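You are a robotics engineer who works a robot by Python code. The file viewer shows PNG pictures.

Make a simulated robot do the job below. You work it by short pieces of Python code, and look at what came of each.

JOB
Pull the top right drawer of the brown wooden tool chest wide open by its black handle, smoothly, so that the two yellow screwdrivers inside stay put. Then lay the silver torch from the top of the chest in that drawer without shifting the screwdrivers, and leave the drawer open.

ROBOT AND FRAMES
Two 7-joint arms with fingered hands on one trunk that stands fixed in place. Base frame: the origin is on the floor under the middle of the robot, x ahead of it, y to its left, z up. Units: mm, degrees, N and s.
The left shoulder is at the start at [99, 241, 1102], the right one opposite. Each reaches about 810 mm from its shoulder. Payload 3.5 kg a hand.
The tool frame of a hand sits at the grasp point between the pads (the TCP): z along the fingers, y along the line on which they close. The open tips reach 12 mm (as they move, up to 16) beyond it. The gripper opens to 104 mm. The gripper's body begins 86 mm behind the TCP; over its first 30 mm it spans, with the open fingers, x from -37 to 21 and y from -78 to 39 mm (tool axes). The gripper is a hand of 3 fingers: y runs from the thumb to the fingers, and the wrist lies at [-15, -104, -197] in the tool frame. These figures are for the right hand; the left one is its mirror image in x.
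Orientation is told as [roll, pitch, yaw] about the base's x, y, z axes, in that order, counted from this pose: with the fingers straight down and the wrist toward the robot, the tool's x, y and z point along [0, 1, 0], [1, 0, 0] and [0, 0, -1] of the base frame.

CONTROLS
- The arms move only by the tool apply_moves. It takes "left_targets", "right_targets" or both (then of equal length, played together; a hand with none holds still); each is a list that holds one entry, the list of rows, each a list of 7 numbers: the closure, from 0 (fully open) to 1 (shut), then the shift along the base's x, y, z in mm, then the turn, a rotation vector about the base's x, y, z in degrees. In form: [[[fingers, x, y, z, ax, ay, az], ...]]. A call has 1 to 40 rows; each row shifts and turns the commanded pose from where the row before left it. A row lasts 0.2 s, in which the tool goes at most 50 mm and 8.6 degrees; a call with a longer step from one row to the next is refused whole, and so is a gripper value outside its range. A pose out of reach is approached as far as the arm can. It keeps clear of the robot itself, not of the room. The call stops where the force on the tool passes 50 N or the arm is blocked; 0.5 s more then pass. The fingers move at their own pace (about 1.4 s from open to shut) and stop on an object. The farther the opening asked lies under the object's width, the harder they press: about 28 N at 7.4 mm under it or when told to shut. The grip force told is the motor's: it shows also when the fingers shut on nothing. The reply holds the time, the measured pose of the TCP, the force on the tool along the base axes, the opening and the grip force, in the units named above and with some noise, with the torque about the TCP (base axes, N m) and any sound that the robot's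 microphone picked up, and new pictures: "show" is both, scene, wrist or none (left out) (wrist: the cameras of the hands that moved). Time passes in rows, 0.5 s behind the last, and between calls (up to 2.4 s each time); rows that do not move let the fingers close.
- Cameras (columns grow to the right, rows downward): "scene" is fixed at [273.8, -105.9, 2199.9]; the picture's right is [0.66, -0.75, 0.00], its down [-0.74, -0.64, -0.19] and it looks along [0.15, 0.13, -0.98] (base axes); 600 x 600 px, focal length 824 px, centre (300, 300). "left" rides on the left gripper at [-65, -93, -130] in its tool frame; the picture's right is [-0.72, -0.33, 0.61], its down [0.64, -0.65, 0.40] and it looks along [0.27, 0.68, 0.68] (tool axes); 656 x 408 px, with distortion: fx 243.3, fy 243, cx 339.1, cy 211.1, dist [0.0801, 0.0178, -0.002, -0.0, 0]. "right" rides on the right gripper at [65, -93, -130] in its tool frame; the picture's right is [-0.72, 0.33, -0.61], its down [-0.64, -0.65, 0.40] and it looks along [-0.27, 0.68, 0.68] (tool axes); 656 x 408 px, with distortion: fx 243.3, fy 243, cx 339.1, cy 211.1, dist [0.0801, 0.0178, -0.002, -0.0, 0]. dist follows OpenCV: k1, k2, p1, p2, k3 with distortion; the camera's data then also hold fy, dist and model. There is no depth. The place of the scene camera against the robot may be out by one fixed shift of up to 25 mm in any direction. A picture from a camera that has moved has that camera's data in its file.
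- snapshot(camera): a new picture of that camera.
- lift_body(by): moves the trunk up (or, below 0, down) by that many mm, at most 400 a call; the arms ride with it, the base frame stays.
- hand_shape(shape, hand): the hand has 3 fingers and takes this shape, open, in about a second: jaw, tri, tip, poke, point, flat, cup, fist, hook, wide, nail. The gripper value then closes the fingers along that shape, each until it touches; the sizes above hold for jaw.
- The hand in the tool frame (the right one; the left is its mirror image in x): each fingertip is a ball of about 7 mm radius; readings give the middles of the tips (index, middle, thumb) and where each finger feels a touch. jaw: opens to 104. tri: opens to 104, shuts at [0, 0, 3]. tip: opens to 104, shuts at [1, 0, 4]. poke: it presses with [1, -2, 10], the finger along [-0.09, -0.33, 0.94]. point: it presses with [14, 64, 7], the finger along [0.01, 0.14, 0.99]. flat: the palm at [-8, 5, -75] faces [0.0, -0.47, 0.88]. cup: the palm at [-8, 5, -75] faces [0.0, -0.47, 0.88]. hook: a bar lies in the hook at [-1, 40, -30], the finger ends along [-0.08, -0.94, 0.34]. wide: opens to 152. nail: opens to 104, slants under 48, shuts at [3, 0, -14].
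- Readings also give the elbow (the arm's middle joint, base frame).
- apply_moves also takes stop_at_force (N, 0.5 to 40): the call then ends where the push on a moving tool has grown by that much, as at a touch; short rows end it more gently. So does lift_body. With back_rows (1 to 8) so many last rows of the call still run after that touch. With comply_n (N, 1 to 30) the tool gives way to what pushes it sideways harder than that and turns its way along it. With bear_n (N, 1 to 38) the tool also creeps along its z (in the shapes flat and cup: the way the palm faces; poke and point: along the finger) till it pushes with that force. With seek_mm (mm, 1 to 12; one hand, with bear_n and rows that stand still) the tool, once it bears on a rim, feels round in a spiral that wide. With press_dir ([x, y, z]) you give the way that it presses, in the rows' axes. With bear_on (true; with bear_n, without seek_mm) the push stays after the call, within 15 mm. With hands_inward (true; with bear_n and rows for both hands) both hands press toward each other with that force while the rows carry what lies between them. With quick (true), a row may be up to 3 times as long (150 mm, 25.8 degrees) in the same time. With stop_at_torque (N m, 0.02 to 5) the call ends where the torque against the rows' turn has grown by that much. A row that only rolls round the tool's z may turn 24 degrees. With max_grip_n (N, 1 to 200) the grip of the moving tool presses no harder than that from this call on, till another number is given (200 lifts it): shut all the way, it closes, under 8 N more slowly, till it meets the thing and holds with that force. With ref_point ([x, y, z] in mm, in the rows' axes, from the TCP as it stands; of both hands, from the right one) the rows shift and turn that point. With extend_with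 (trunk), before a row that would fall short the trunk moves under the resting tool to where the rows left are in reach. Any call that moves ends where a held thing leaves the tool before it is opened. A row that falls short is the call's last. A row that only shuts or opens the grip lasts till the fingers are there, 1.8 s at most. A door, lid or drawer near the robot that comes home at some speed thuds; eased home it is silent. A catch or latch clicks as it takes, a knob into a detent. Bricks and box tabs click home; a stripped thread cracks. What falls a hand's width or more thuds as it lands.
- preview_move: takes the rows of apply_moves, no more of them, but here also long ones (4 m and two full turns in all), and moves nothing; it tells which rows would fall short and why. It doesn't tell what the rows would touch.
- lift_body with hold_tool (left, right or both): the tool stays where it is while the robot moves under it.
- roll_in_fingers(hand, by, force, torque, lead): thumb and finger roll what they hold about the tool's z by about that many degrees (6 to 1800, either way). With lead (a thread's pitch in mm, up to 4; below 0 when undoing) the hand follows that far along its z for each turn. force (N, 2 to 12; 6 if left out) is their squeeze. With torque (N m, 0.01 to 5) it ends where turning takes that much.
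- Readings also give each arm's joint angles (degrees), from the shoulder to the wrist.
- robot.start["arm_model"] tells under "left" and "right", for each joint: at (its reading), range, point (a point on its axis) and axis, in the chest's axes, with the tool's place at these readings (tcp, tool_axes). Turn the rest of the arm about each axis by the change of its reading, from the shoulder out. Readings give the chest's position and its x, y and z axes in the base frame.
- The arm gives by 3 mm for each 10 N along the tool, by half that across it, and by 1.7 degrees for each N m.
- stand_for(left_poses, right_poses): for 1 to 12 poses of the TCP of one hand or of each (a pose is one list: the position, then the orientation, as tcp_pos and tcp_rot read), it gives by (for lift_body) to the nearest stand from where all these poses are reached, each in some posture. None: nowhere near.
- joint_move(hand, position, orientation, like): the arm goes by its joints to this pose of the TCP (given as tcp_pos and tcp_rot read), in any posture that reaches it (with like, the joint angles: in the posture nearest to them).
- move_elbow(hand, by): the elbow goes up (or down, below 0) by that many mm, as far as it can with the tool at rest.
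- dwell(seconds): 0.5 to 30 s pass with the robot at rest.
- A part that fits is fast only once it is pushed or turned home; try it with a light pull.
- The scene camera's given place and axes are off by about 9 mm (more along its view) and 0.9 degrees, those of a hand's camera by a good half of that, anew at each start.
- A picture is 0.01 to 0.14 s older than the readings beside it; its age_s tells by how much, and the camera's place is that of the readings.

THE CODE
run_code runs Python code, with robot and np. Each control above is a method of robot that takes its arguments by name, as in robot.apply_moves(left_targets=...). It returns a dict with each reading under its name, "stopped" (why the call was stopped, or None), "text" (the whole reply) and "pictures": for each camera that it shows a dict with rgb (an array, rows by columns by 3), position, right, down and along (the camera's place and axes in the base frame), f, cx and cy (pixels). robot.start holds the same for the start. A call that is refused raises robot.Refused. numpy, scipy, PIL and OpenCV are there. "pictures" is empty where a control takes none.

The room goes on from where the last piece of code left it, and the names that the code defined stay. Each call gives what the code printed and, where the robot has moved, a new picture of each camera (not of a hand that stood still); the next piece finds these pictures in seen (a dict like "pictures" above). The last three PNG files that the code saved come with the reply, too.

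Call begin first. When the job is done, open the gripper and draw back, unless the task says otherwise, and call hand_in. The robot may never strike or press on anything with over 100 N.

Request:
begin()

```text
The code runs in /workdir/runs/start0.
clock: 0.0
left_tcp_pos: [469.5, 233.8, 1190.0]
left_tcp_rot: [-0.1, -0.1, 0.0]
left_force: [-0.2, 1.7, -0.3]
left_wrist_torque: [0.01, 0.03, 0.02]
left_gripper_width: 103.5
left_finger_force: 0.1
left_shape: jaw
left_fingertips: [[-5.4, 57.7, 2.9], [11.1, 59.3, 4.9], [-0.4, -59.0, 2.5]]
left_joint angles: [123.1, 46.2, -54.7, 107.3, 85.2, -115.2, 56.5]
left_elbow: [305.3, 441.1, 1194.5]
right_tcp_pos: [444.8, -152.2, 1082.9]
right_tcp_rot: [0.0, 0.0, -0.1]
right_force: [0.1, 0.4, -0.5]
right_wrist_torque: [-0.01, -0.03, 0.0]
right_gripper_width: 103.4
right_finger_force: 0.0
right_shape: jaw
right_fingertips: [[6.4, 57.4, 3.2], [-11.5, 59.1, 4.6], [-0.5, -58.5, 1.1]]
right_joint angles: [115.8, 42.3, -63.5, 127.7, -98.3, 108.3, -100.0]
right_elbow: [331.1, -423.7, 1167.7]
trunk travel left (down, up): [-200.0, 554.0]
chest position: [80.7, 0.3, 1106.4]
chest axes: [[0.9752, 0.0002, -0.2213], [-0.0002, 1.0, 0.0], [0.2213, 0.0, 0.9752]]
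at 0 s; pictures: scene, right, left
```

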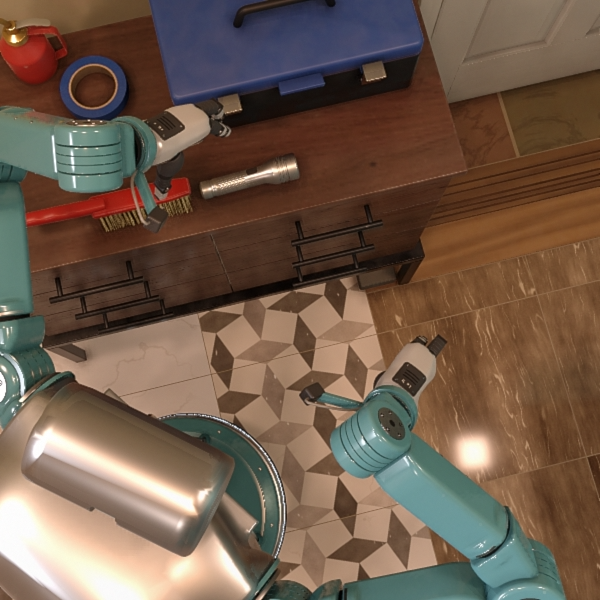

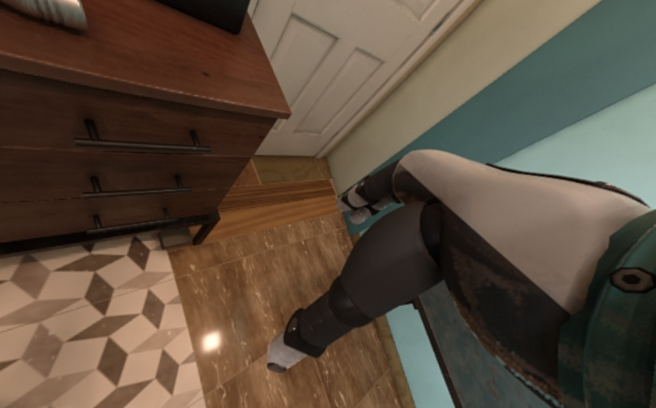

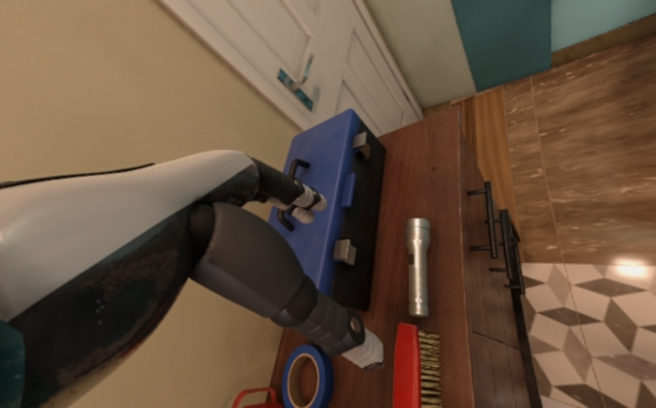

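```python
import numpy as np, cv2
from PIL import Image
from scipy.spatial.transform import Rotation as Rot
np.set_printoptions(precision=3, suppress=True, linewidth=150)
S=robot.start
print(S.keys())
for k,p in S['pictures'].items():
    print(k,{a:b for a,b in p.items() if a!='rgb'})
print(S['arm_model'])
P0=S['pictures']
def crop(p,box,scale,name,gain=1.0):
    im=p['rgb'] if isinstance(p,dict) else p
    im=np.clip(255*(im/255.)**(1/gain),0,255).astype(np.uint8)
    x0,y0,x1,y1=box
    c=cv2.resize(im[y0:y1,x0:x1],None,fx=scale,fy=scale,interpolation=cv2.INTER_CUBIC)
    c=np.ascontiguousarray(c)
    step=20 if (x1-x0)<=330 else 50
    for x in range((x0//step+1)*step,x1,step):
        X=int((x-x0+0.5)*scale); cv2.line(c,(X,0),(X,8),(255,255,0),1); cv2.putText(c,str(x),(X-12,20),cv2.FONT_HERSHEY_SIMPLEX,0.4,(255,255,0),1)
    for y in range((y0//step+1)*step,y1,step):
        Y=int((y-y0+0.5)*scale); cv2.line(c,(0,Y),(8,Y),(255,255,0),1); cv2.putText(c,str(y),(10,Y+4),cv2.FONT_HERSHEY_SIMPLEX,0.4,(255,255,0),1)
    Image.fromarray(c).save(name)
crop(P0['scene'],(180,110,480,320),4,'a.png',1.5)
crop(P0['right'],(0,0,320,260),4,'b.png',1.5)
crop(P0['left'],(330,90,580,408),4,'c.png',1.5)
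```

```text
dict_keys(['stopped', 'text', 'clock', 'left_tcp_pos', 'left_tcp_rot', 'left_force', 'left_wrist_torque', 'left_gripper_width', 'left_finger_force', 'left_shape', 'left_fingertips', 'left_joint angles', 'left_elbow', 'right_tcp_pos', 'right_tcp_rot', 'right_force', 'right_wrist_torque', 'right_gripper_width', 'right_finger_force', 'right_shape', 'right_fingertips', 'right_joint angles', 'right_elbow', 'trunk travel left (down, up)', 'chest position', 'chest axes', 'pictures', 'arm_model'])
scene {'position': array([ 273.8, -105.9, 2199.9]), 'right': array([ 0.656, -0.755,  0.   ]), 'down': array([-0.74 , -0.643, -0.195]), 'along': array([ 0.147,  0.128, -0.981]), 'f': 824.2, 'cx': 300.0, 'cy': 300.0, 'age_s': 0.089}
right {'position': array([ 350.2,  -86.9, 1212.3]), 'right': array([ 0.325, -0.72 ,  0.613]), 'down': array([-0.653, -0.639, -0.406]), 'along': array([ 0.684, -0.269, -0.678]), 'f': 243.3, 'cx': 339.1, 'cy': 211.1, 'fy': 243.0, 'dist': array([ 0.08 ,  0.018, -0.002, -0.   ,  0.   ]), 'model': 'radial', 'age_s': 0.089}
left {'position': array([ 376.3,  167.2, 1319. ]), 'right': array([-0.324, -0.72 , -0.614]), 'down': array([-0.652,  0.64 , -0.407]), 'along': array([ 0.685,  0.269, -0.677]), 'f': 243.3, 'cx': 339.1, 'cy': 211.1, 'fy': 243.0, 'dist': array([ 0.08 ,  0.018, -0.002, -0.   ,  0.   ]), 'model': 'radial', 'age_s': 0.091}
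{'left': {'at': [123.13, 46.23, -54.69, 107.34, 85.18, -115.17, 56.52], 'range': [[-66.0, 170.0], [-23.0, 147.0], [-147.0, 147.0], [2.0, 144.0], [-164.0, 164.0], [-115.0, 115.0], [-172.0, 172.0]], 'point': [[20.0, 173.5, 0.0], [20.0, 240.5, 0.0], [72.4, 305.9, 34.2], [199.8, 442.1, 137.2], [217.0, 389.9, 213.0], [216.4, 247.1, 337.3], [258.4, 247.1, 301.9]], 'axis': [[0.0, -1.0, 0.0], [-0.5465, 0.0, 0.8375], [-0.5793, -0.7221, -0.378], [0.7955, -0.3999, -0.4553], [0.0031, 0.754, -0.6568], [-0.5369, -0.5529, -0.6372], [-0.7649, 0.0003, 0.6442]], 'slides': [False, False, False, False, False, False, False], 'tcp': [362.2, 231.9, 168.4], 'tool_axes': [[-0.0008, 1.0, -0.0014], [0.9748, 0.001, 0.2232], [0.2232, -0.0012, -0.9748]]}, 'right': {'at': [115.81, 42.26, -63.47, 127.66, -98.34, 108.26, -100.03], 'range': [[-66.0, 170.0], [-23.0, 147.0], [-147.0, 147.0], [2.0, 144.0], [-164.0, 164.0], [-115.0, 115.0], [-172.0, 172.0]], 'point': [[20.0, -173.5, 0.0], [20.0, -240.5, 0.0], [80.3, -301.4, 29.1], [230.9, -424.3, 116.2], [240.4, -344.7, 164.5], [215.4, -167.7, 226.8], [257.4, -167.7, 191.3]], 'axis': [[0.0, -1.0, 0.0], [0.4353, 0.0, -0.9003], [0.6663, -0.6725, 0.3222], [-0.6599, -0.3306, 0.6747], [-0.1322, 0.9351, 0.3289], [-0.636, 0.1745, -0.7517], [0.7634, 0.0001, -0.6459]], 'slides': [False, False, False, False, False, False, False], 'tcp': [360.8, -152.6, 57.5], 'tool_axes': [[0.0001, 1.0, 0.0002], [0.9753, -0.0002, 0.221], [0.221, 0.0002, -0.9753]]}}
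at 0 s; pictures: a.png, b.png, c.png
```

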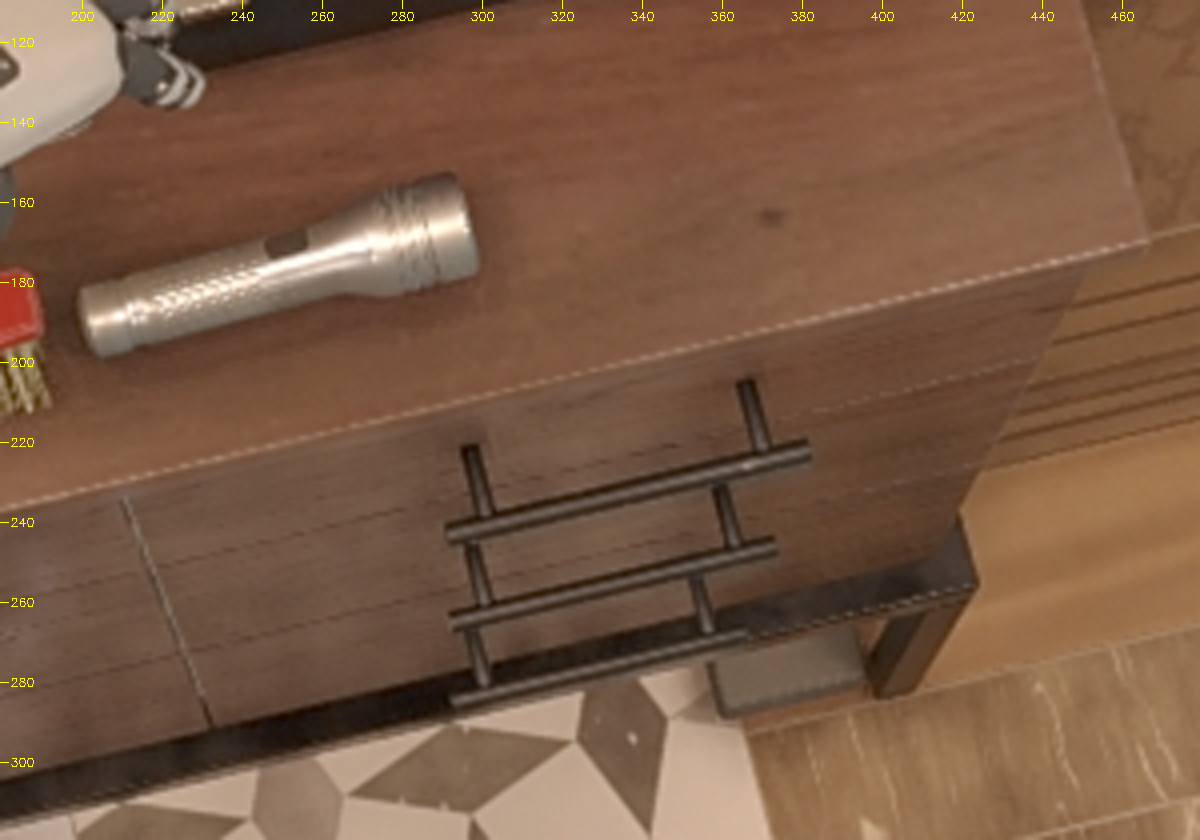

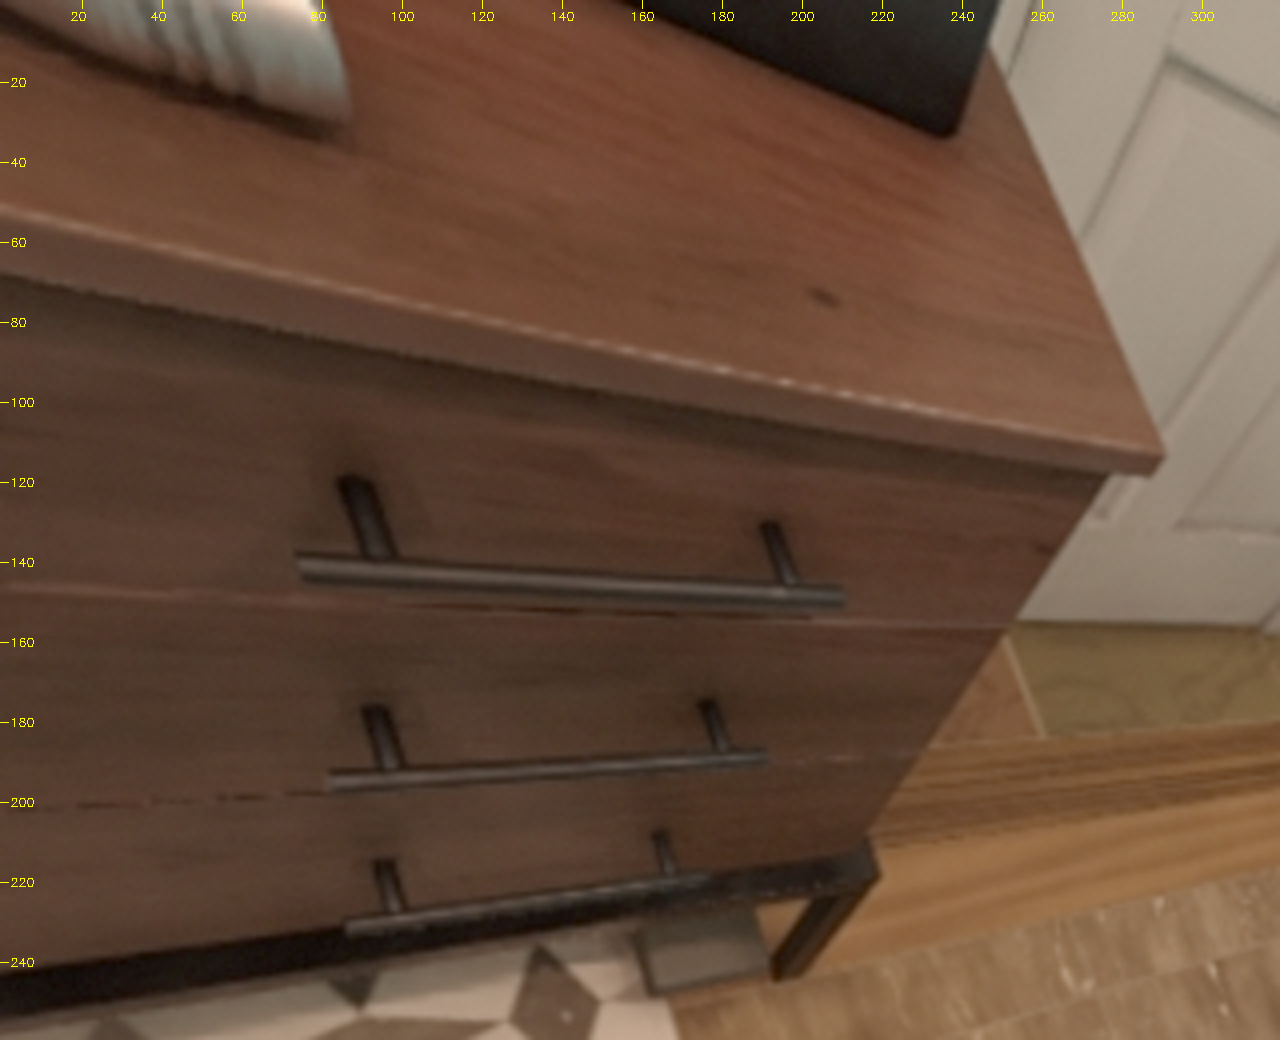

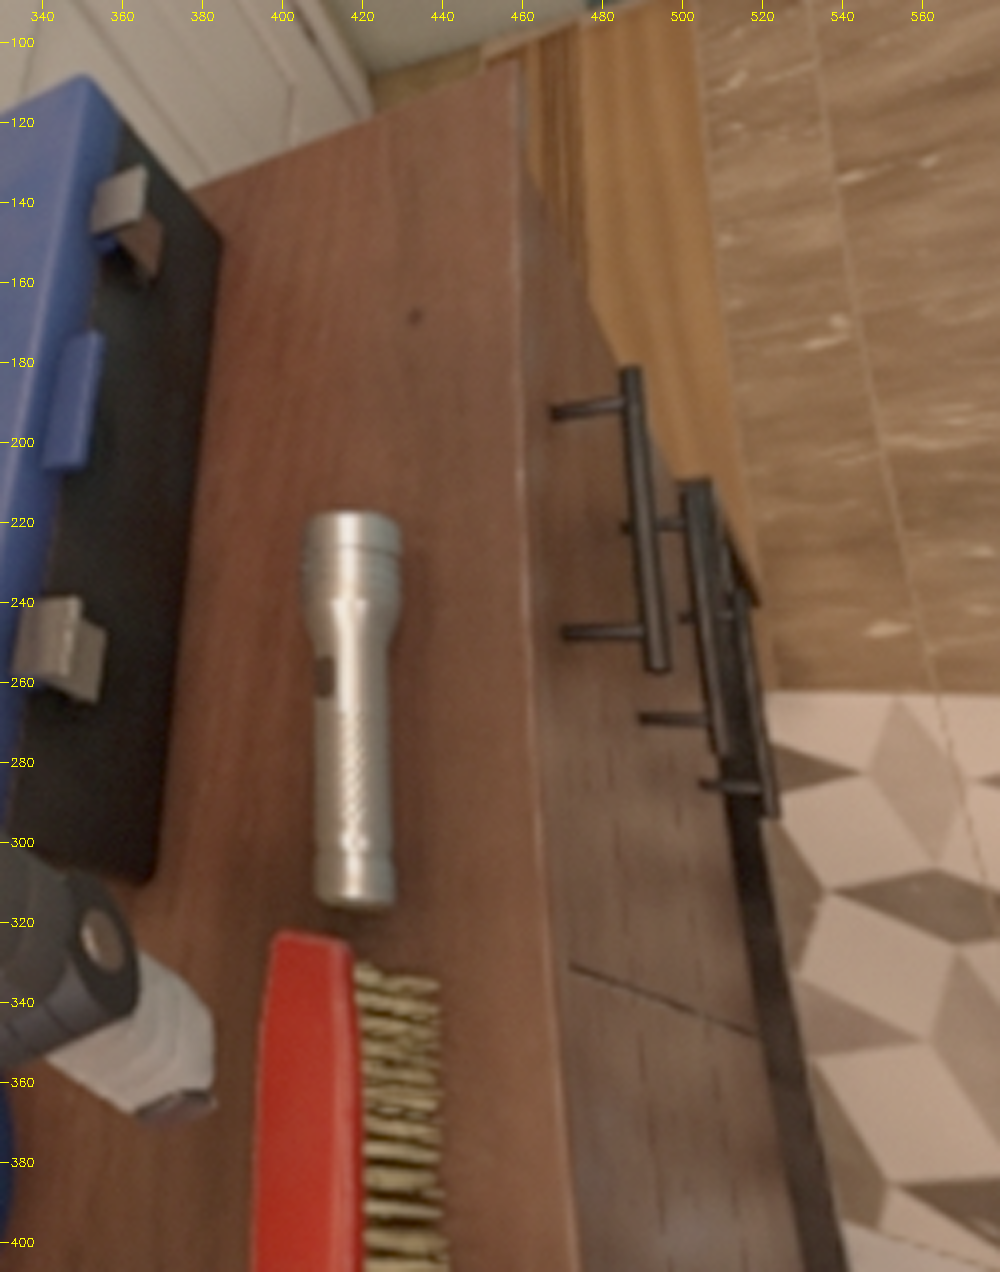

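```python
def ray(p,uv):
    u,v=uv
    if 'dist' in p:
        K=np.array([[p['f'],0,p['cx']],[0,p['fy'],p['cy']],[0,0,1]])
        x,y=cv2.undistortPointsIter(np.array([[[u,v]]],float),K,np.array(p['dist'],float),None,None,(3,100,1e-9))[0,0] if hasattr(cv2,'undistortPointsIter') else cv2.undistortPoints(np.array([[[u,v]]],float),K,np.array(p['dist'],float))[0,0]
    else:
        x,y=(u-p['cx'])/p['f'],(v-p['cy'])/p['f']
    d=x*np.array(p['right'])+y*np.array(p['down'])+np.array(p['along'])
    return np.array(p['position'],float),d/np.linalg.norm(d)
def proj(p,X):
    X=np.array(X,float)-p['position']
    c=np.array([X@p['right'],X@p['down'],X@p['along']])
    x,y=c[0]/c[2],c[1]/c[2]
    if 'dist' in p:
        k1,k2,p1,p2,k3=p['dist']; r2=x*x+y*y; f=1+k1*r2+k2*r2*r2+k3*r2**3
        x,y=x*f+2*p1*x*y+p2*(r2+2*x*x), y*f+p1*(r2+2*y*y)+2*p2*x*y
        return np.array([p['f']*x+p['cx'],p['fy']*y+p['cy']])
    return np.array([p['f']*x+p['cx'],p['f']*y+p['cy']])
def tri(obs):
    A=np.zeros((3,3));b=np.zeros(3);R=[]
    for p,uv in obs:
        o,d=ray(p,uv);M=np.eye(3)-np.outer(d,d);A+=M;b+=M@o;R.append((o,d))
    X=np.linalg.solve(A,b)
    return X,np.array([np.linalg.norm(np.cross(X-o,d)) for o,d in R])
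def onz(p,uv,z):
    o,d=ray(p,uv);return o+d*(z-o[2])/d[2]
s,r,l=P0['scene'],P0['right'],P0['left']
pts={'hL':[(s,(291,242.7)),(r,(74,141)),(l,(494,257))],
'hR':[(s,(381.5,222)),(r,(210,149)),(l,(487,181))],
'postL':[(s,(297,221.5)),(r,(88,120)),(l,(470,247.5))],
'postR':[(s,(365.5,205)),(r,(192,130.5)),(l,(467.5,192.5))],
'corner':[(s,(466.5,170)),(r,(290.5,113)),(l,(458,104))],
'knot':[(s,(372,163.5)),(r,(205.5,73.7)),(l,(433.3,168.3))],
'h2L':[(s,(292,265)),(r,(82,195))],
'h2R':[(s,(373,246)),(r,(191,188.5))],
'torchhead':[(s,(296,165.5)),(l,(417.5,220))],
'torchtail':[(s,(202,190)),(l,(418.5,314))],
'split':[(s,(210.5,234)),(l,(472,330.5))],
}
for k,o in pts.items():
    print(k,*tri(o), '| hands', tri(o[1:])[0] if len(o)==3 else '')
```

```text
hL [554.371 147.97  769.401] [13.21   5.982  8.381] | hands [551.77  140.241 772.23 ]
hR [687.151  48.214 777.774] [14.413  8.956  7.603] | hands [687.955  40.92  773.292]
postL [592.91  167.195 768.22 ] [11.921  5.27   8.115] | hands [590.672 159.935 771.25 ]
postR [693.854  90.722 776.84 ] [13.987  7.616  7.897] | hands [693.255  83.57  775.146]
corner [820.601 -13.361 879.531] [14.37   9.495  8.147] | hands [823.115 -21.101 874.874]
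knot [728.692 114.638 876.699] [14.043  7.234  8.787] | hands [727.867 107.18  875.992]
h2L [572.686 171.957 524.623] [3.075 3.075] | hands 
h2R [707.302  60.887 556.369] [8.612 8.612] | hands 
torchhead [621.548 200.987 937.323] [8.183 8.183] | hands 
torchtail [494.913 289.099 930.187] [8.091 8.091] | hands 
split [441.837 225.754 968.333] [4.436 4.436] | hands
at 0 s; pictures: none, as the robot has not moved
```

```python
R0=np.array([[0,1,0],[1,0,0],[0,0,-1]],float).T
def RM(rpy): return Rot.from_euler('xyz',rpy,degrees=True).as_matrix()@R0
def RPY(M): return Rot.from_matrix(M@R0.T).as_euler('xyz',degrees=True)
last=dict(robot.start)
clos={'left':0.0,'right':0.0}
views=[]
def note(res,quiet=False,hand='right'):
    global last
    last.update({k:v for k,v in res.items()})
    for k,p in res.get('pictures',{}).items():
        if k in('left','right'):
            views.append(dict(cam=k,p=p,pos=np.array(res[k+'_tcp_pos']),rot=np.array(res[k+'_tcp_rot']),tips=res[k+'_fingertips']))
    if not quiet:
        print('t',res['clock'],'stop',res['stopped'],'pos',res[hand+'_tcp_pos'],'rot',res[hand+'_tcp_rot'],'F',res[hand+'_force'],'T',res[hand+'_wrist_torque'],'w',res[hand+'_gripper_width'],'gf',res[hand+'_finger_force'])
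        for ln in res['text'].split('\n'):
            if any(w in ln.lower() for w in('sound','touch','short','heard','thud','click')): print('   >',ln)
    return res
def rows_to(hand,pos,rpy,c=None,v=30,w=6,frm=None,nmin=1):
    p0,r0=(np.array(last[hand+'_tcp_pos']),last[hand+'_tcp_rot']) if frm is None else frm
    d=np.array(pos,float)-p0
    rv=Rot.from_matrix(RM(rpy)@RM(r0).T).as_rotvec(degrees=True)
    n=int(max(nmin,np.ceil(np.linalg.norm(d)/v*1.3),np.ceil(np.linalg.norm(rv)/w*1.3)))
    wts=np.minimum(np.minimum(np.arange(1,n+1),np.arange(n,0,-1)),max(1,n/4)).astype(float); wts/=wts.sum()
    c=clos[hand] if c is None else c
    return [[float(c),*map(float,d*k),*map(float,rv*k)] for k in wts]
def go(hand,pos,rpy,c=None,v=30,w=6,show='none',still=0,**kw):
    rows=rows_to(hand,pos,rpy,c,v,w)
    if c is not None: clos[hand]=c
    rows+=[[clos[hand],0,0,0,0,0,0]]*still
    while rows:
        part,rows=rows[:40],rows[40:]
        res=robot.apply_moves(**{hand+'_targets':[part]},show=show if not rows else 'none',**kw)
        note(res,hand=hand)
        if res['stopped']: break
    return res
def prev(hand,poses):
    frm=(np.array(last[hand+'_tcp_pos']),last[hand+'_tcp_rot']);rows=[]
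    for pos,rpy in poses:
        d=np.array(pos,float)-frm[0]; rv=Rot.from_matrix(RM(rpy)@RM(frm[1]).T).as_rotvec(degrees=True)
        rows.append([clos[hand],*map(float,d),*map(float,rv)]); frm=(np.array(pos,float),rpy)
    res=robot.preview_move(**{hand+'_targets':[rows]})
    print(res['text']); return res
for k in('left','right'): views.append(dict(cam=k,p=P0[k],pos=np.array(S[k+'_tcp_pos']),rot=np.array(S[k+'_tcp_rot']),tips=S[k+'_fingertips']))
H=np.array([620,92,773.]);n=np.array([-.6,-.8,0]);e=np.array([.8,-.6,0])
for pit in(-30,-45,-60):
    print('pitch',pit)
    prev('right',[((480,-80,1000),(0,-15,53)),(H+n*120+[0,0,80],(0,pit,53)),(H,(0,pit,53)),(H+n*150,(0,pit,53)),(H+n*300,(0,pit,53)),(H+n*380,(0,pit,53))])
```

```text
pitch -30
every row is in reach
right fingertips at the last pose, as now bent (base frame): [[418.0, -167.0, 799.0], [432.0, -176.0, 798.0], [361.0, -252.0, 741.0]]
pitch -45
every row is in reach
right fingertips at the last pose, as now bent (base frame): [[413.0, -174.0, 811.0], [427.0, -183.0, 811.0], [367.0, -245.0, 729.0]]
pitch -60
every row is in reach
right fingertips at the last pose, as now bent (base frame): [[406.0, -183.0, 821.0], [420.0, -193.0, 821.0], [375.0, -235.0, 720.0]]
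at 0 s; pictures: scene
```

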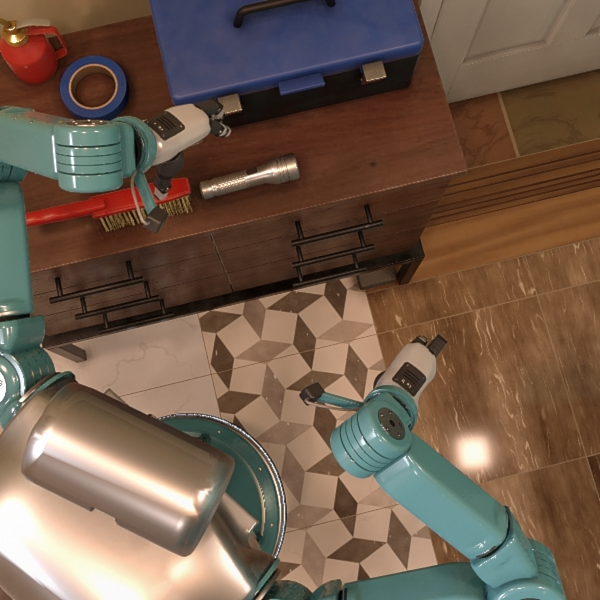

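```python
res=go('right',(500,-70,1000),(0,-5,53),show='wrist')
print(res['text'])
V1=note(robot.snapshot(camera='right'),True)['pictures']['right'] if False else res['pictures']['right']
res=go('right',(500,-70,850),(0,-30,53),show='wrist'); V2=res['pictures']['right']
Image.fromarray(V1['rgb']).save('a.png')
```

```text
t 2.9 stop None pos [499.2, -71.4, 999.4] rot [0.0, -5.0, 53.1] F [-0.2, 0.5, -0.2] T [-0.04, -0.01, 0.0] w 103.4 gf 0.1
clock: 2.9
left_tcp_pos: [469.5, 233.9, 1190.0]
left_tcp_rot: [-0.1, -0.1, 0.0]
left_force: [0.5, -0.4, 0.3]
left_wrist_torque: [0.0, -0.05, 0.01]
left_gripper_width: 103.5
left_finger_force: 0.1
left_shape: jaw
left_fingertips: [[-5.4, 57.7, 2.9], [11.1, 59.3, 4.9], [-0.4, -59.0, 2.5]]
left_joint angles: [121.7, 46.2, -53.9, 107.9, 84.5, -115.3, 56.6]
left_elbow: [305.3, 441.2, 1196.7]
right_tcp_pos: [499.2, -71.4, 999.4]
right_tcp_rot: [0.0, -5.0, 53.1]
right_force: [-0.2, 0.5, -0.2]
right_wrist_torque: [-0.04, -0.01, 0.0]
right_gripper_width: 103.4
right_finger_force: 0.1
right_shape: jaw
right_fingertips: [[6.4, 57.4, 3.2], [-11.5, 59.1, 4.6], [-0.5, -58.5, 1.1]]
right_joint angles: [97.3, 41.9, -67.5, 116.2, -100.1, 69.3, -158.5]
right_elbow: [341.7, -421.7, 1094.5]
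right joints allow a turn about the tool's z of: [350.0, -10.0]
trunk travel left (down, up): [-200.0, 554.0]
chest position: [78.8, 0.0, 1110.1]
chest axes: [[0.9761, 0.0, -0.2171], [0.0, 1.0, -0.0001], [0.2171, 0.0001, 0.9761]]
t 4.8 stop None pos [499.3, -68.4, 849.1] rot [-0.2, -30.1, 53.2] F [0.6, 0.8, 0.2] T [-0.03, -0.02, 0.0] w 103.6 gf 0.1
at 5 s; pictures: scene, right, a.png
```

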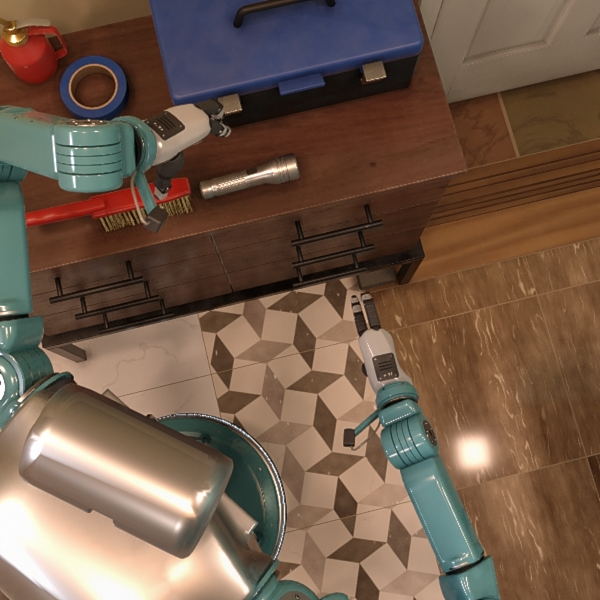

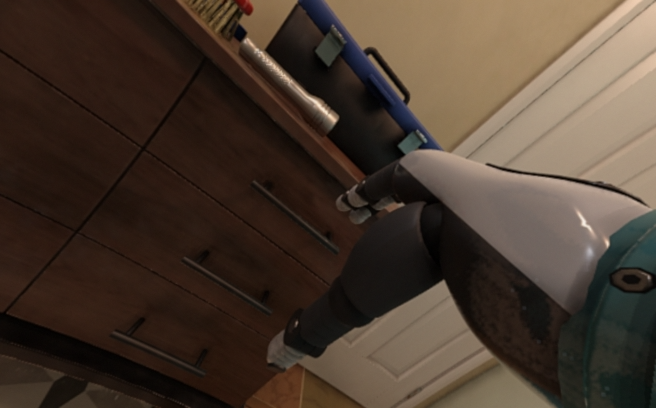

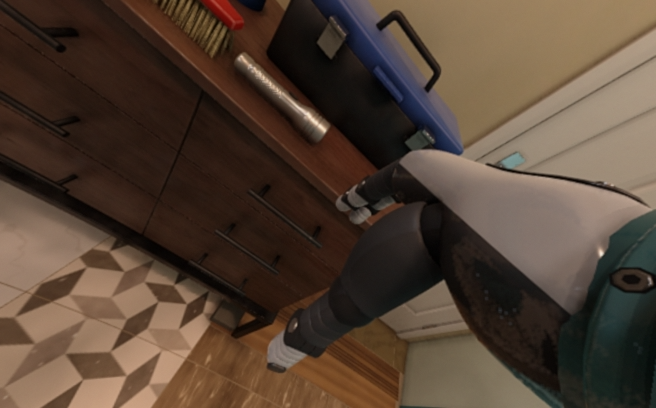

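```python
print(last['right_joint angles'],last['right_elbow'])
res=go('right',H+n*90+e*40+[0,0,60],(0,-20,53),c=0.55,show='wrist',still=2); V3=res['pictures']['right']
print(last['right_joint angles'],last['right_elbow'],last['right_fingertips'])
res=go('right',H+n*80+[0,0,10],(0,-40,53),show='wrist',still=2); V4=res['pictures']['right']
print(last['right_joint angles'],last['right_elbow'])
crop(V2,(160,130,380,330),5,'a.png',1.8)
crop(V3,(140,70,400,300),4,'b.png',1.8)
crop(V4,(160,110,420,340),4,'c.png',1.8)
```

```text
[59.9, 53.7, -68.7, 122.4, -141.2, 26.0, -154.7] [252.9, -467.5, 976.5]
t 6.7 stop None pos [598.9, -4.4, 833.8] rot [0.3, -19.9, 53.0] F [0.3, -0.2, 0.0] T [-0.02, 0.02, -0.02] w 45.4 gf 0.0
[86.4, 32.2, -89.6, 93.6, -121.4, 27.1, -159.6] [358.8, -374.9, 1024.9] [[6.1, 29.9, 4.2], [-11.1, 30.3, 4.4], [0.0, -29.9, 3.3]]
t 8.1 stop None pos [572.1, 26.4, 782.5] rot [0.0, -39.9, 52.7] F [0.1, -1.0, -0.2] T [-0.01, 0.0, -0.02] w 46.0 gf 0.0
[55.1, 30.0, -69.5, 93.6, -157.3, 10.2, -152.3] [291.3, -368.8, 910.5]
at 8 s; pictures: scene, right, a.png, b.png, c.png
```

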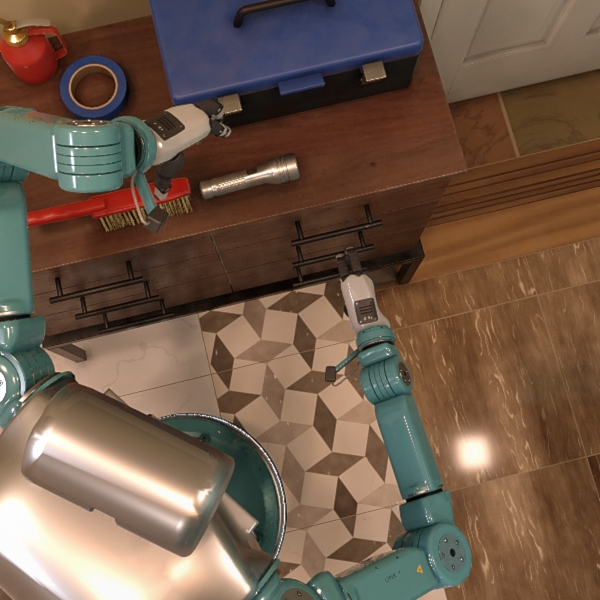

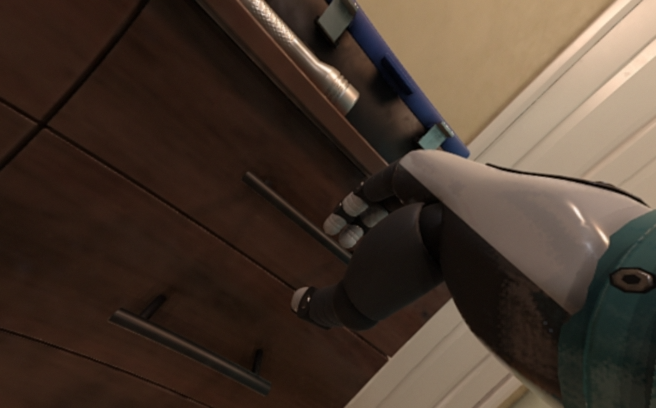

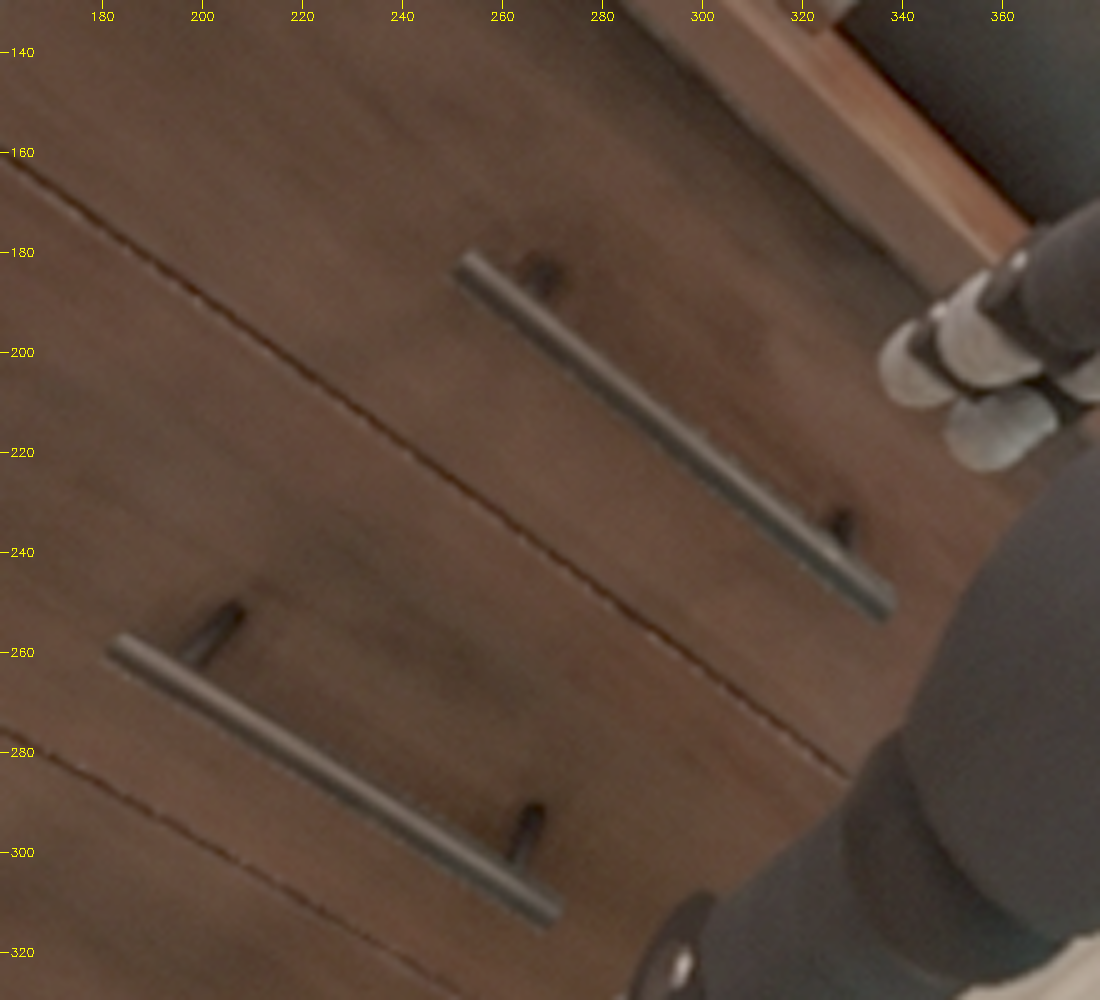

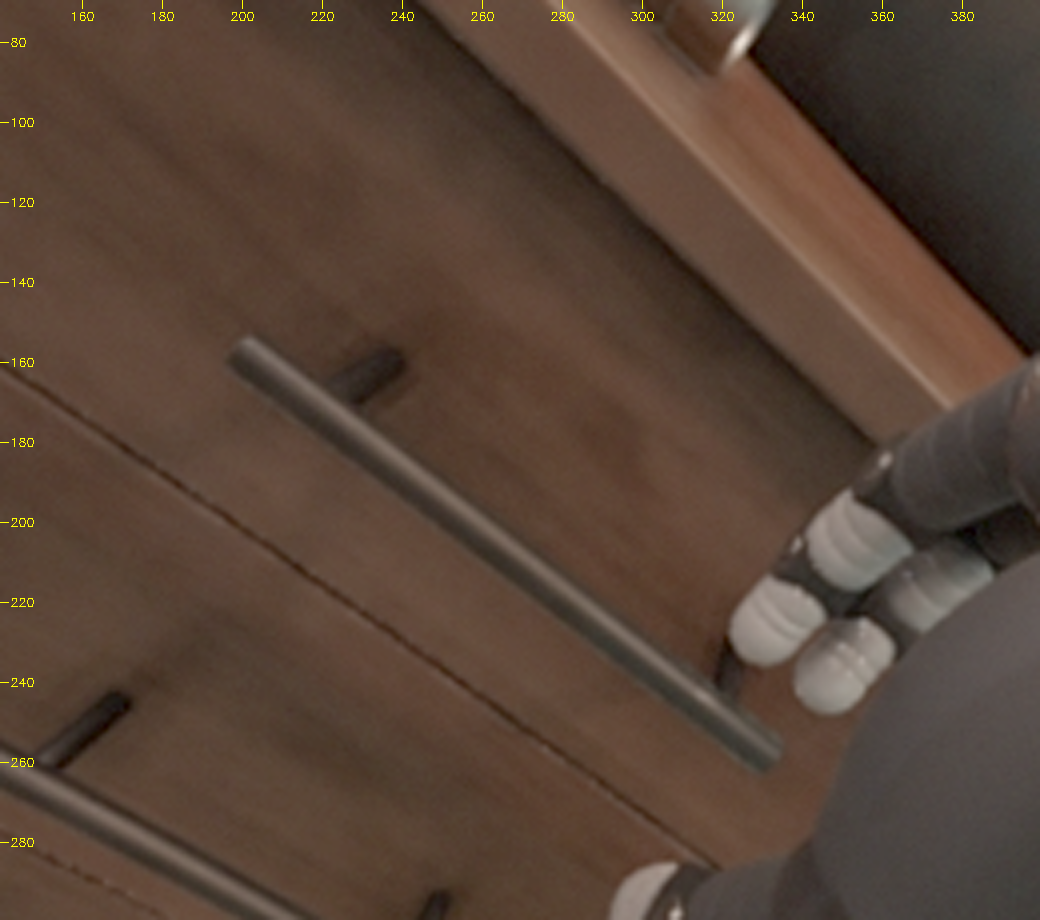

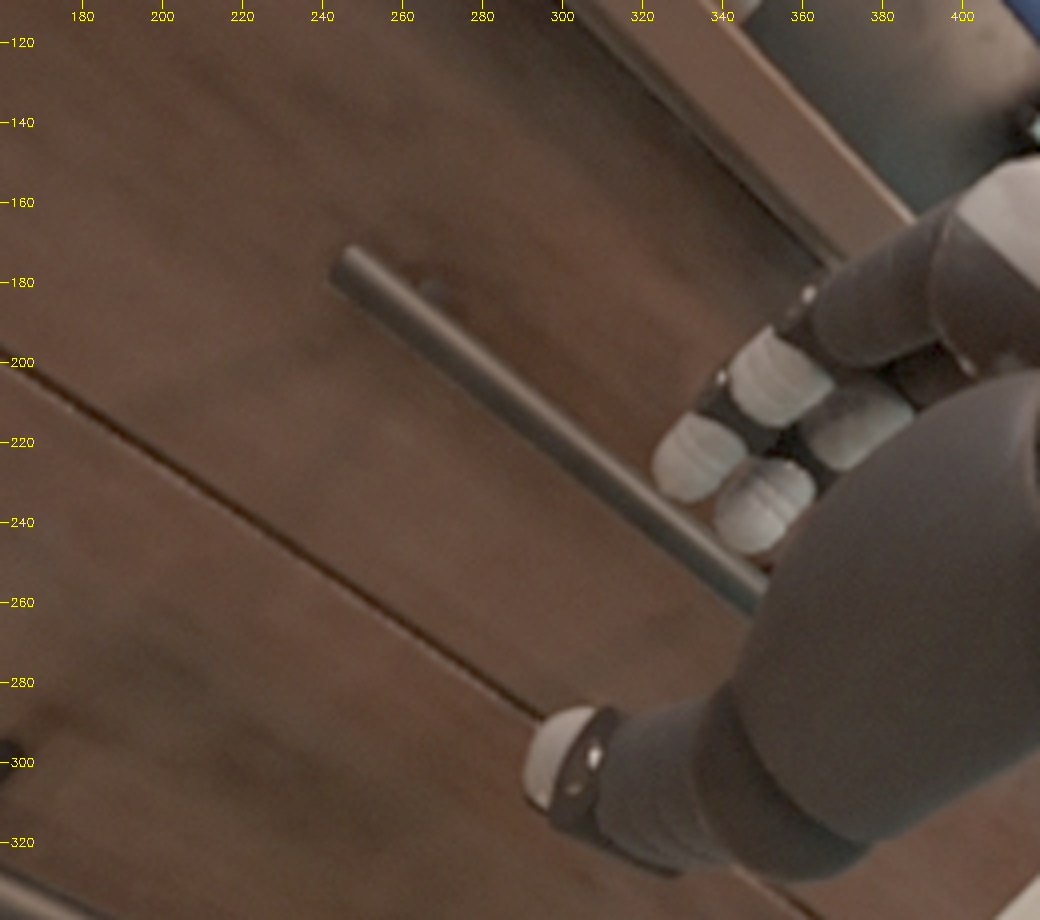

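```python
RV=[v for v in views if v['cam']=='right']
print(len(RV))
for v in RV:
    p=v['p'];M=RM(v['rot'])
    print((p['position']-v['pos'])@M, np.array([p['right'],p['down'],p['along']])@M if v is RV[0] else '', [proj(p,v['pos']+M@np.array(t)) for t in v['tips']])
crop(V1,(180,130,380,300),5,'a.png',1.8)
crop(V1,(130,0,450,200),3.5,'b.png',1.5)
crop(V2,(130,0,450,200),3.5,'c.png',1.5)
man={'hL':[(P0['right'],(74,141)),(V2,(251.5,182)),(V3,(199,156.5)),(V4,(245,174.5))],
'hR':[(P0['right'],(210,149)),(V2,(337.5,251.5)),(V3,(332.5,259))],
'postL':[(P0['right'],(88,120)),(V2,(269,184)),(V3,(237,160))],
'h2L':[(P0['right'],(82,195)),(V2,(182.5,258.5))],
'h2R':[(P0['right'],(191,188.5)),(V2,(270.5,313))]}
for k,o in man.items(): print(k,*tri(o))
```

```text
5
[  65.135  -94.714 -129.4  ] [[-0.72   0.326 -0.613]
 [-0.641 -0.652  0.406]
 [-0.268  0.685  0.678]] [array([351.369, 202.065]), array([365.122, 214.611]), array([299.138, 346.859])]
[  65.986  -92.437 -128.847]  [array([351.262, 204.098]), array([365.094, 216.697]), array([298.273, 352.367])]
[  66.685  -92.235 -129.525]  [array([351.919, 204.338]), array([365.703, 216.895]), array([299.036, 352.232])]
[  65.84   -93.19  -129.638]  [array([340.033, 226.423]), array([355.35 , 239.517]), array([316.549, 299.69 ])]
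[  66.062  -91.874 -131.044]  [array([339.271, 228.4  ]), array([354.987, 240.629]), array([315.641, 302.266])]
hL [547.035 139.981 772.153] [2.144 1.265 1.748 0.948]
hR [684.312  42.426 771.176] [0.837 1.074 0.651]
postL [586.36  160.865 770.284] [1.707 1.206 1.013]
h2L [549.795 143.001 598.751] [1.262 1.262]
h2R [686.237  43.994 599.478] [0.511 0.511]
at 8 s; pictures: a.png, b.png, c.png
```

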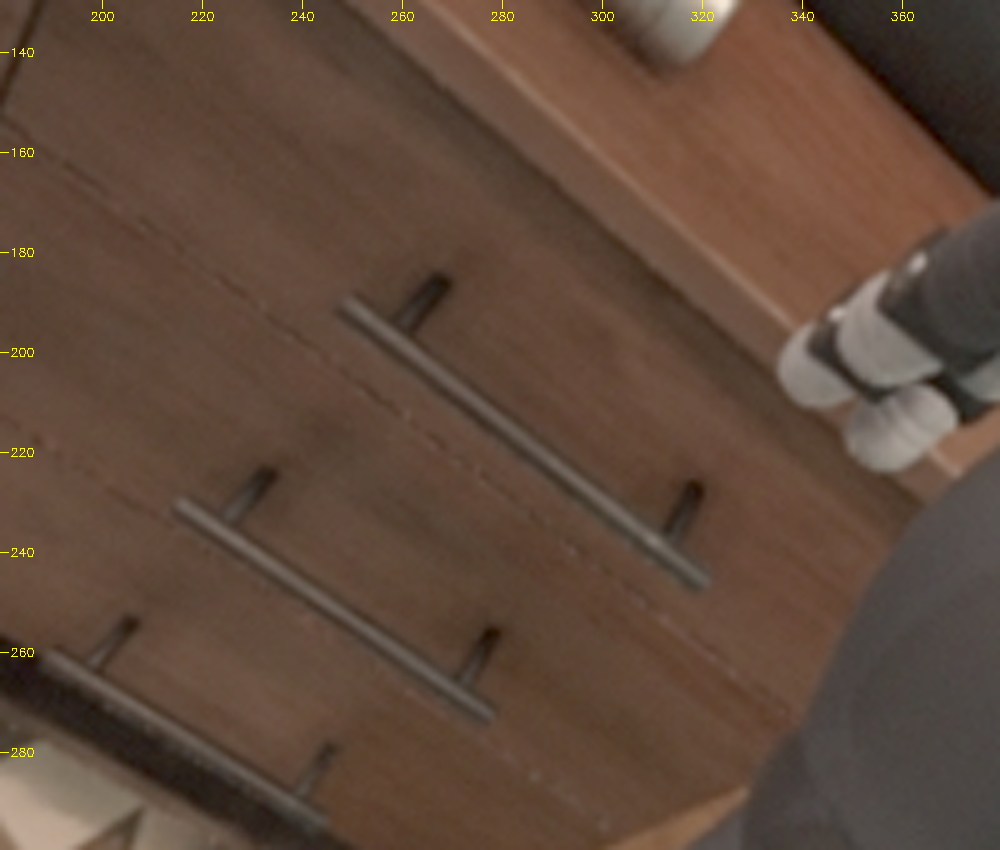

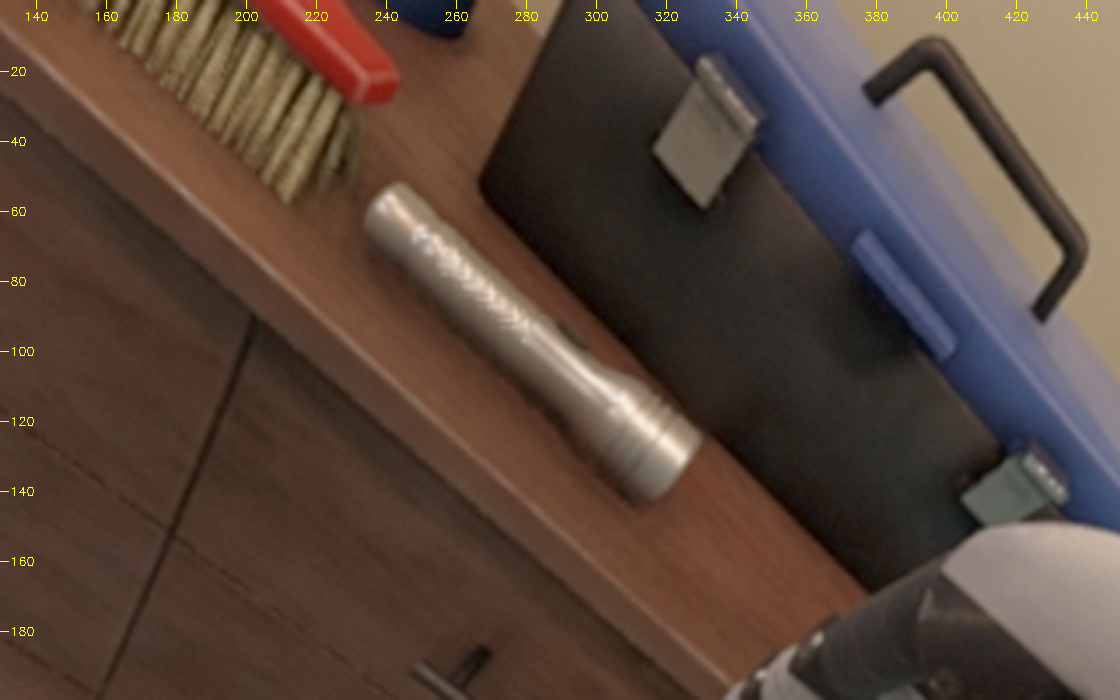

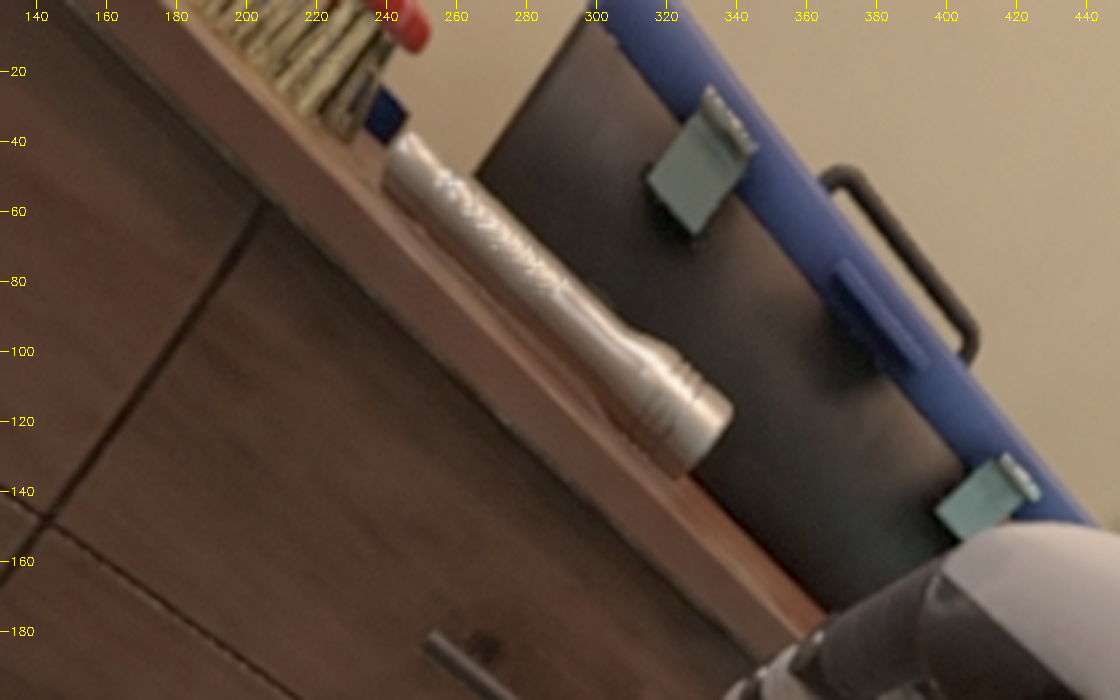

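```python
from scipy.optimize import least_squares
def corr(p,x):
    A=np.array([p['right'],p['down'],p['along']]).T
    q=dict(p); q['position']=np.array(p['position'])+A@x[:3]
    B=A@Rot.from_rotvec(x[3:6],degrees=True).as_matrix()
    q['right'],q['down'],q['along']=B.T
    return q
man['hL'].append((V1,(248,189.5)));man['hR'].append((V1,(320.5,246.5)));man['postL'].append((V1,(267.5,186)))
man['h2L'].append((V1,(215,230)));man['h2R'].append((V1,(278,273)))
man['postR']=[(P0['right'],(192,130.5)),(V1,(318.5,227)),(V2,(328,233))]
man['p2L']=[(P0['right'],(93.5,177)),(V1,(233,224.5)),(V2,(206.5,252)),(V3,(169.5,244.5))]
man['p2R']=[(P0['right'],(176.5,175.5)),(V1,(278,256.5)),(V2,(266.5,292)),(V3,(249,294))]
man['cross']=[(V1,(179,153)),(V2,(142.5,148.5)),(V4,(42,124))]
man['lat1']=[(V1,(316.5,42)),(V2,(314.5,51))]
man['lat2']=[(V1,(331,59)),(V2,(328,66.5))]
man['lat3']=[(V1,(404.5,141)),(V2,(397.5,145.5))]
man['h2L'].append((V4,(113,316)))
man['h2R'].append((V4,(269,390)))
names=list(man)
tipobs=[((6.4,57.4,3.2),(344,202.5),9),((-11.5,59.1,4.6),(357,215.5),9),((6.1,29.9,4.2),(331.5,226.5),9),((-11.1,30.3,4.4),(347,239.5),9)]
pn=dict(P0['right']); pn.update(position=np.array([65.8,-92.9,-129.7]),right=np.array([-0.72,0.326,-0.613]),down=np.array([-0.641,-0.652,0.406]),along=np.array([-0.268,0.685,0.678]))
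allp=[P0['right'],V1,V2,V3,V4]
def fit(usetips=True):
    X0=np.concatenate([np.zeros(6+6*len(allp))]+[tri(man[k])[0] for k in names])
    o=6+6*len(allp)
    def f(x):
        r=[*(x[:3]/4),*(x[3:6]/0.5)]
        cs={}
        for i,p in enumerate(allp):
            y=x[6+6*i:12+6*i]; r+= [*(y[:3]/0.6),*(y[3:]/0.12)]; cs[id(p)]=corr(p,x[:6]+y)
        for i,k in enumerate(names):
            for p,uv in man[k]: r+=list((proj(cs[id(p)],x[o+3*i:o+3+3*i])-uv)/0.7)
        if usetips:
            for t,uv,_ in tipobs: r+=list((proj(corr(pn,x[:6]),t)-uv)/1.5)
        return np.array(r)
    sol=least_squares(f,X0,loss='soft_l1')
    print('cam',sol.x[:6],'cost',sol.cost)
    return sol.x[:6],{k:sol.x[o+3*i:o+3+3*i] for i,k in enumerate(names)}
for u in(False,True):
    CR,PT=fit(u)
    for k in PT: print(k,PT[k])
    d=PT['hR']-PT['hL'];print('ang',np.degrees(np.arctan2(d[1],d[0])),np.linalg.norm(d),'mid',(PT['hR']+PT['hL'])/2)
    d=PT['postR']-PT['cross'];print('ang',np.degrees(np.arctan2(d[1],d[0])))
```

```text
cam [ 2.911  2.311 -0.095  0.127  0.149 -0.146] cost 6.120617107959784
hL [547.928 134.713 774.149]
hR [683.163  36.99  775.229]
postL [586.742 154.706 773.019]
h2L [550.007 136.039 603.093]
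h2R [684.017  37.127 607.336]
postR [690.174  80.388 774.107]
p2L [585.612 152.015 609.093]
p2R [687.486  77.935 608.863]
cross [462.027 241.074 696.506]
lat1 [599.265 324.784 966.531]
lat2 [625.    304.324 966.996]
lat3 [787.043 190.345 968.213]
ang -35.85243647062109 166.85176095708889 mid [615.546  85.851 774.689]
ang -35.15737632629166
cam [ 6.445  1.214 -0.158  0.087  0.05  -0.118] cost 7.073062496627957
hL [549.175 133.67  777.123]
hR [684.059  36.039 778.14 ]
postL [587.918 153.628 775.922]
h2L [551.22  135.413 605.478]
h2R [684.871  36.077 610.199]
postR [691.084  79.342 776.925]
p2L [586.721 151.291 611.692]
p2R [688.473  77.124 611.506]
cross [462.998 239.742 699.659]
lat1 [600.171 322.567 969.079]
lat2 [625.844 302.253 969.505]
lat3 [787.372 188.809 970.481]
ang -35.89769023456025 166.5130684523531 mid [616.617  84.854 777.631]
ang -35.11653207206683
at 8 s; pictures: none, as the robot has not moved
```

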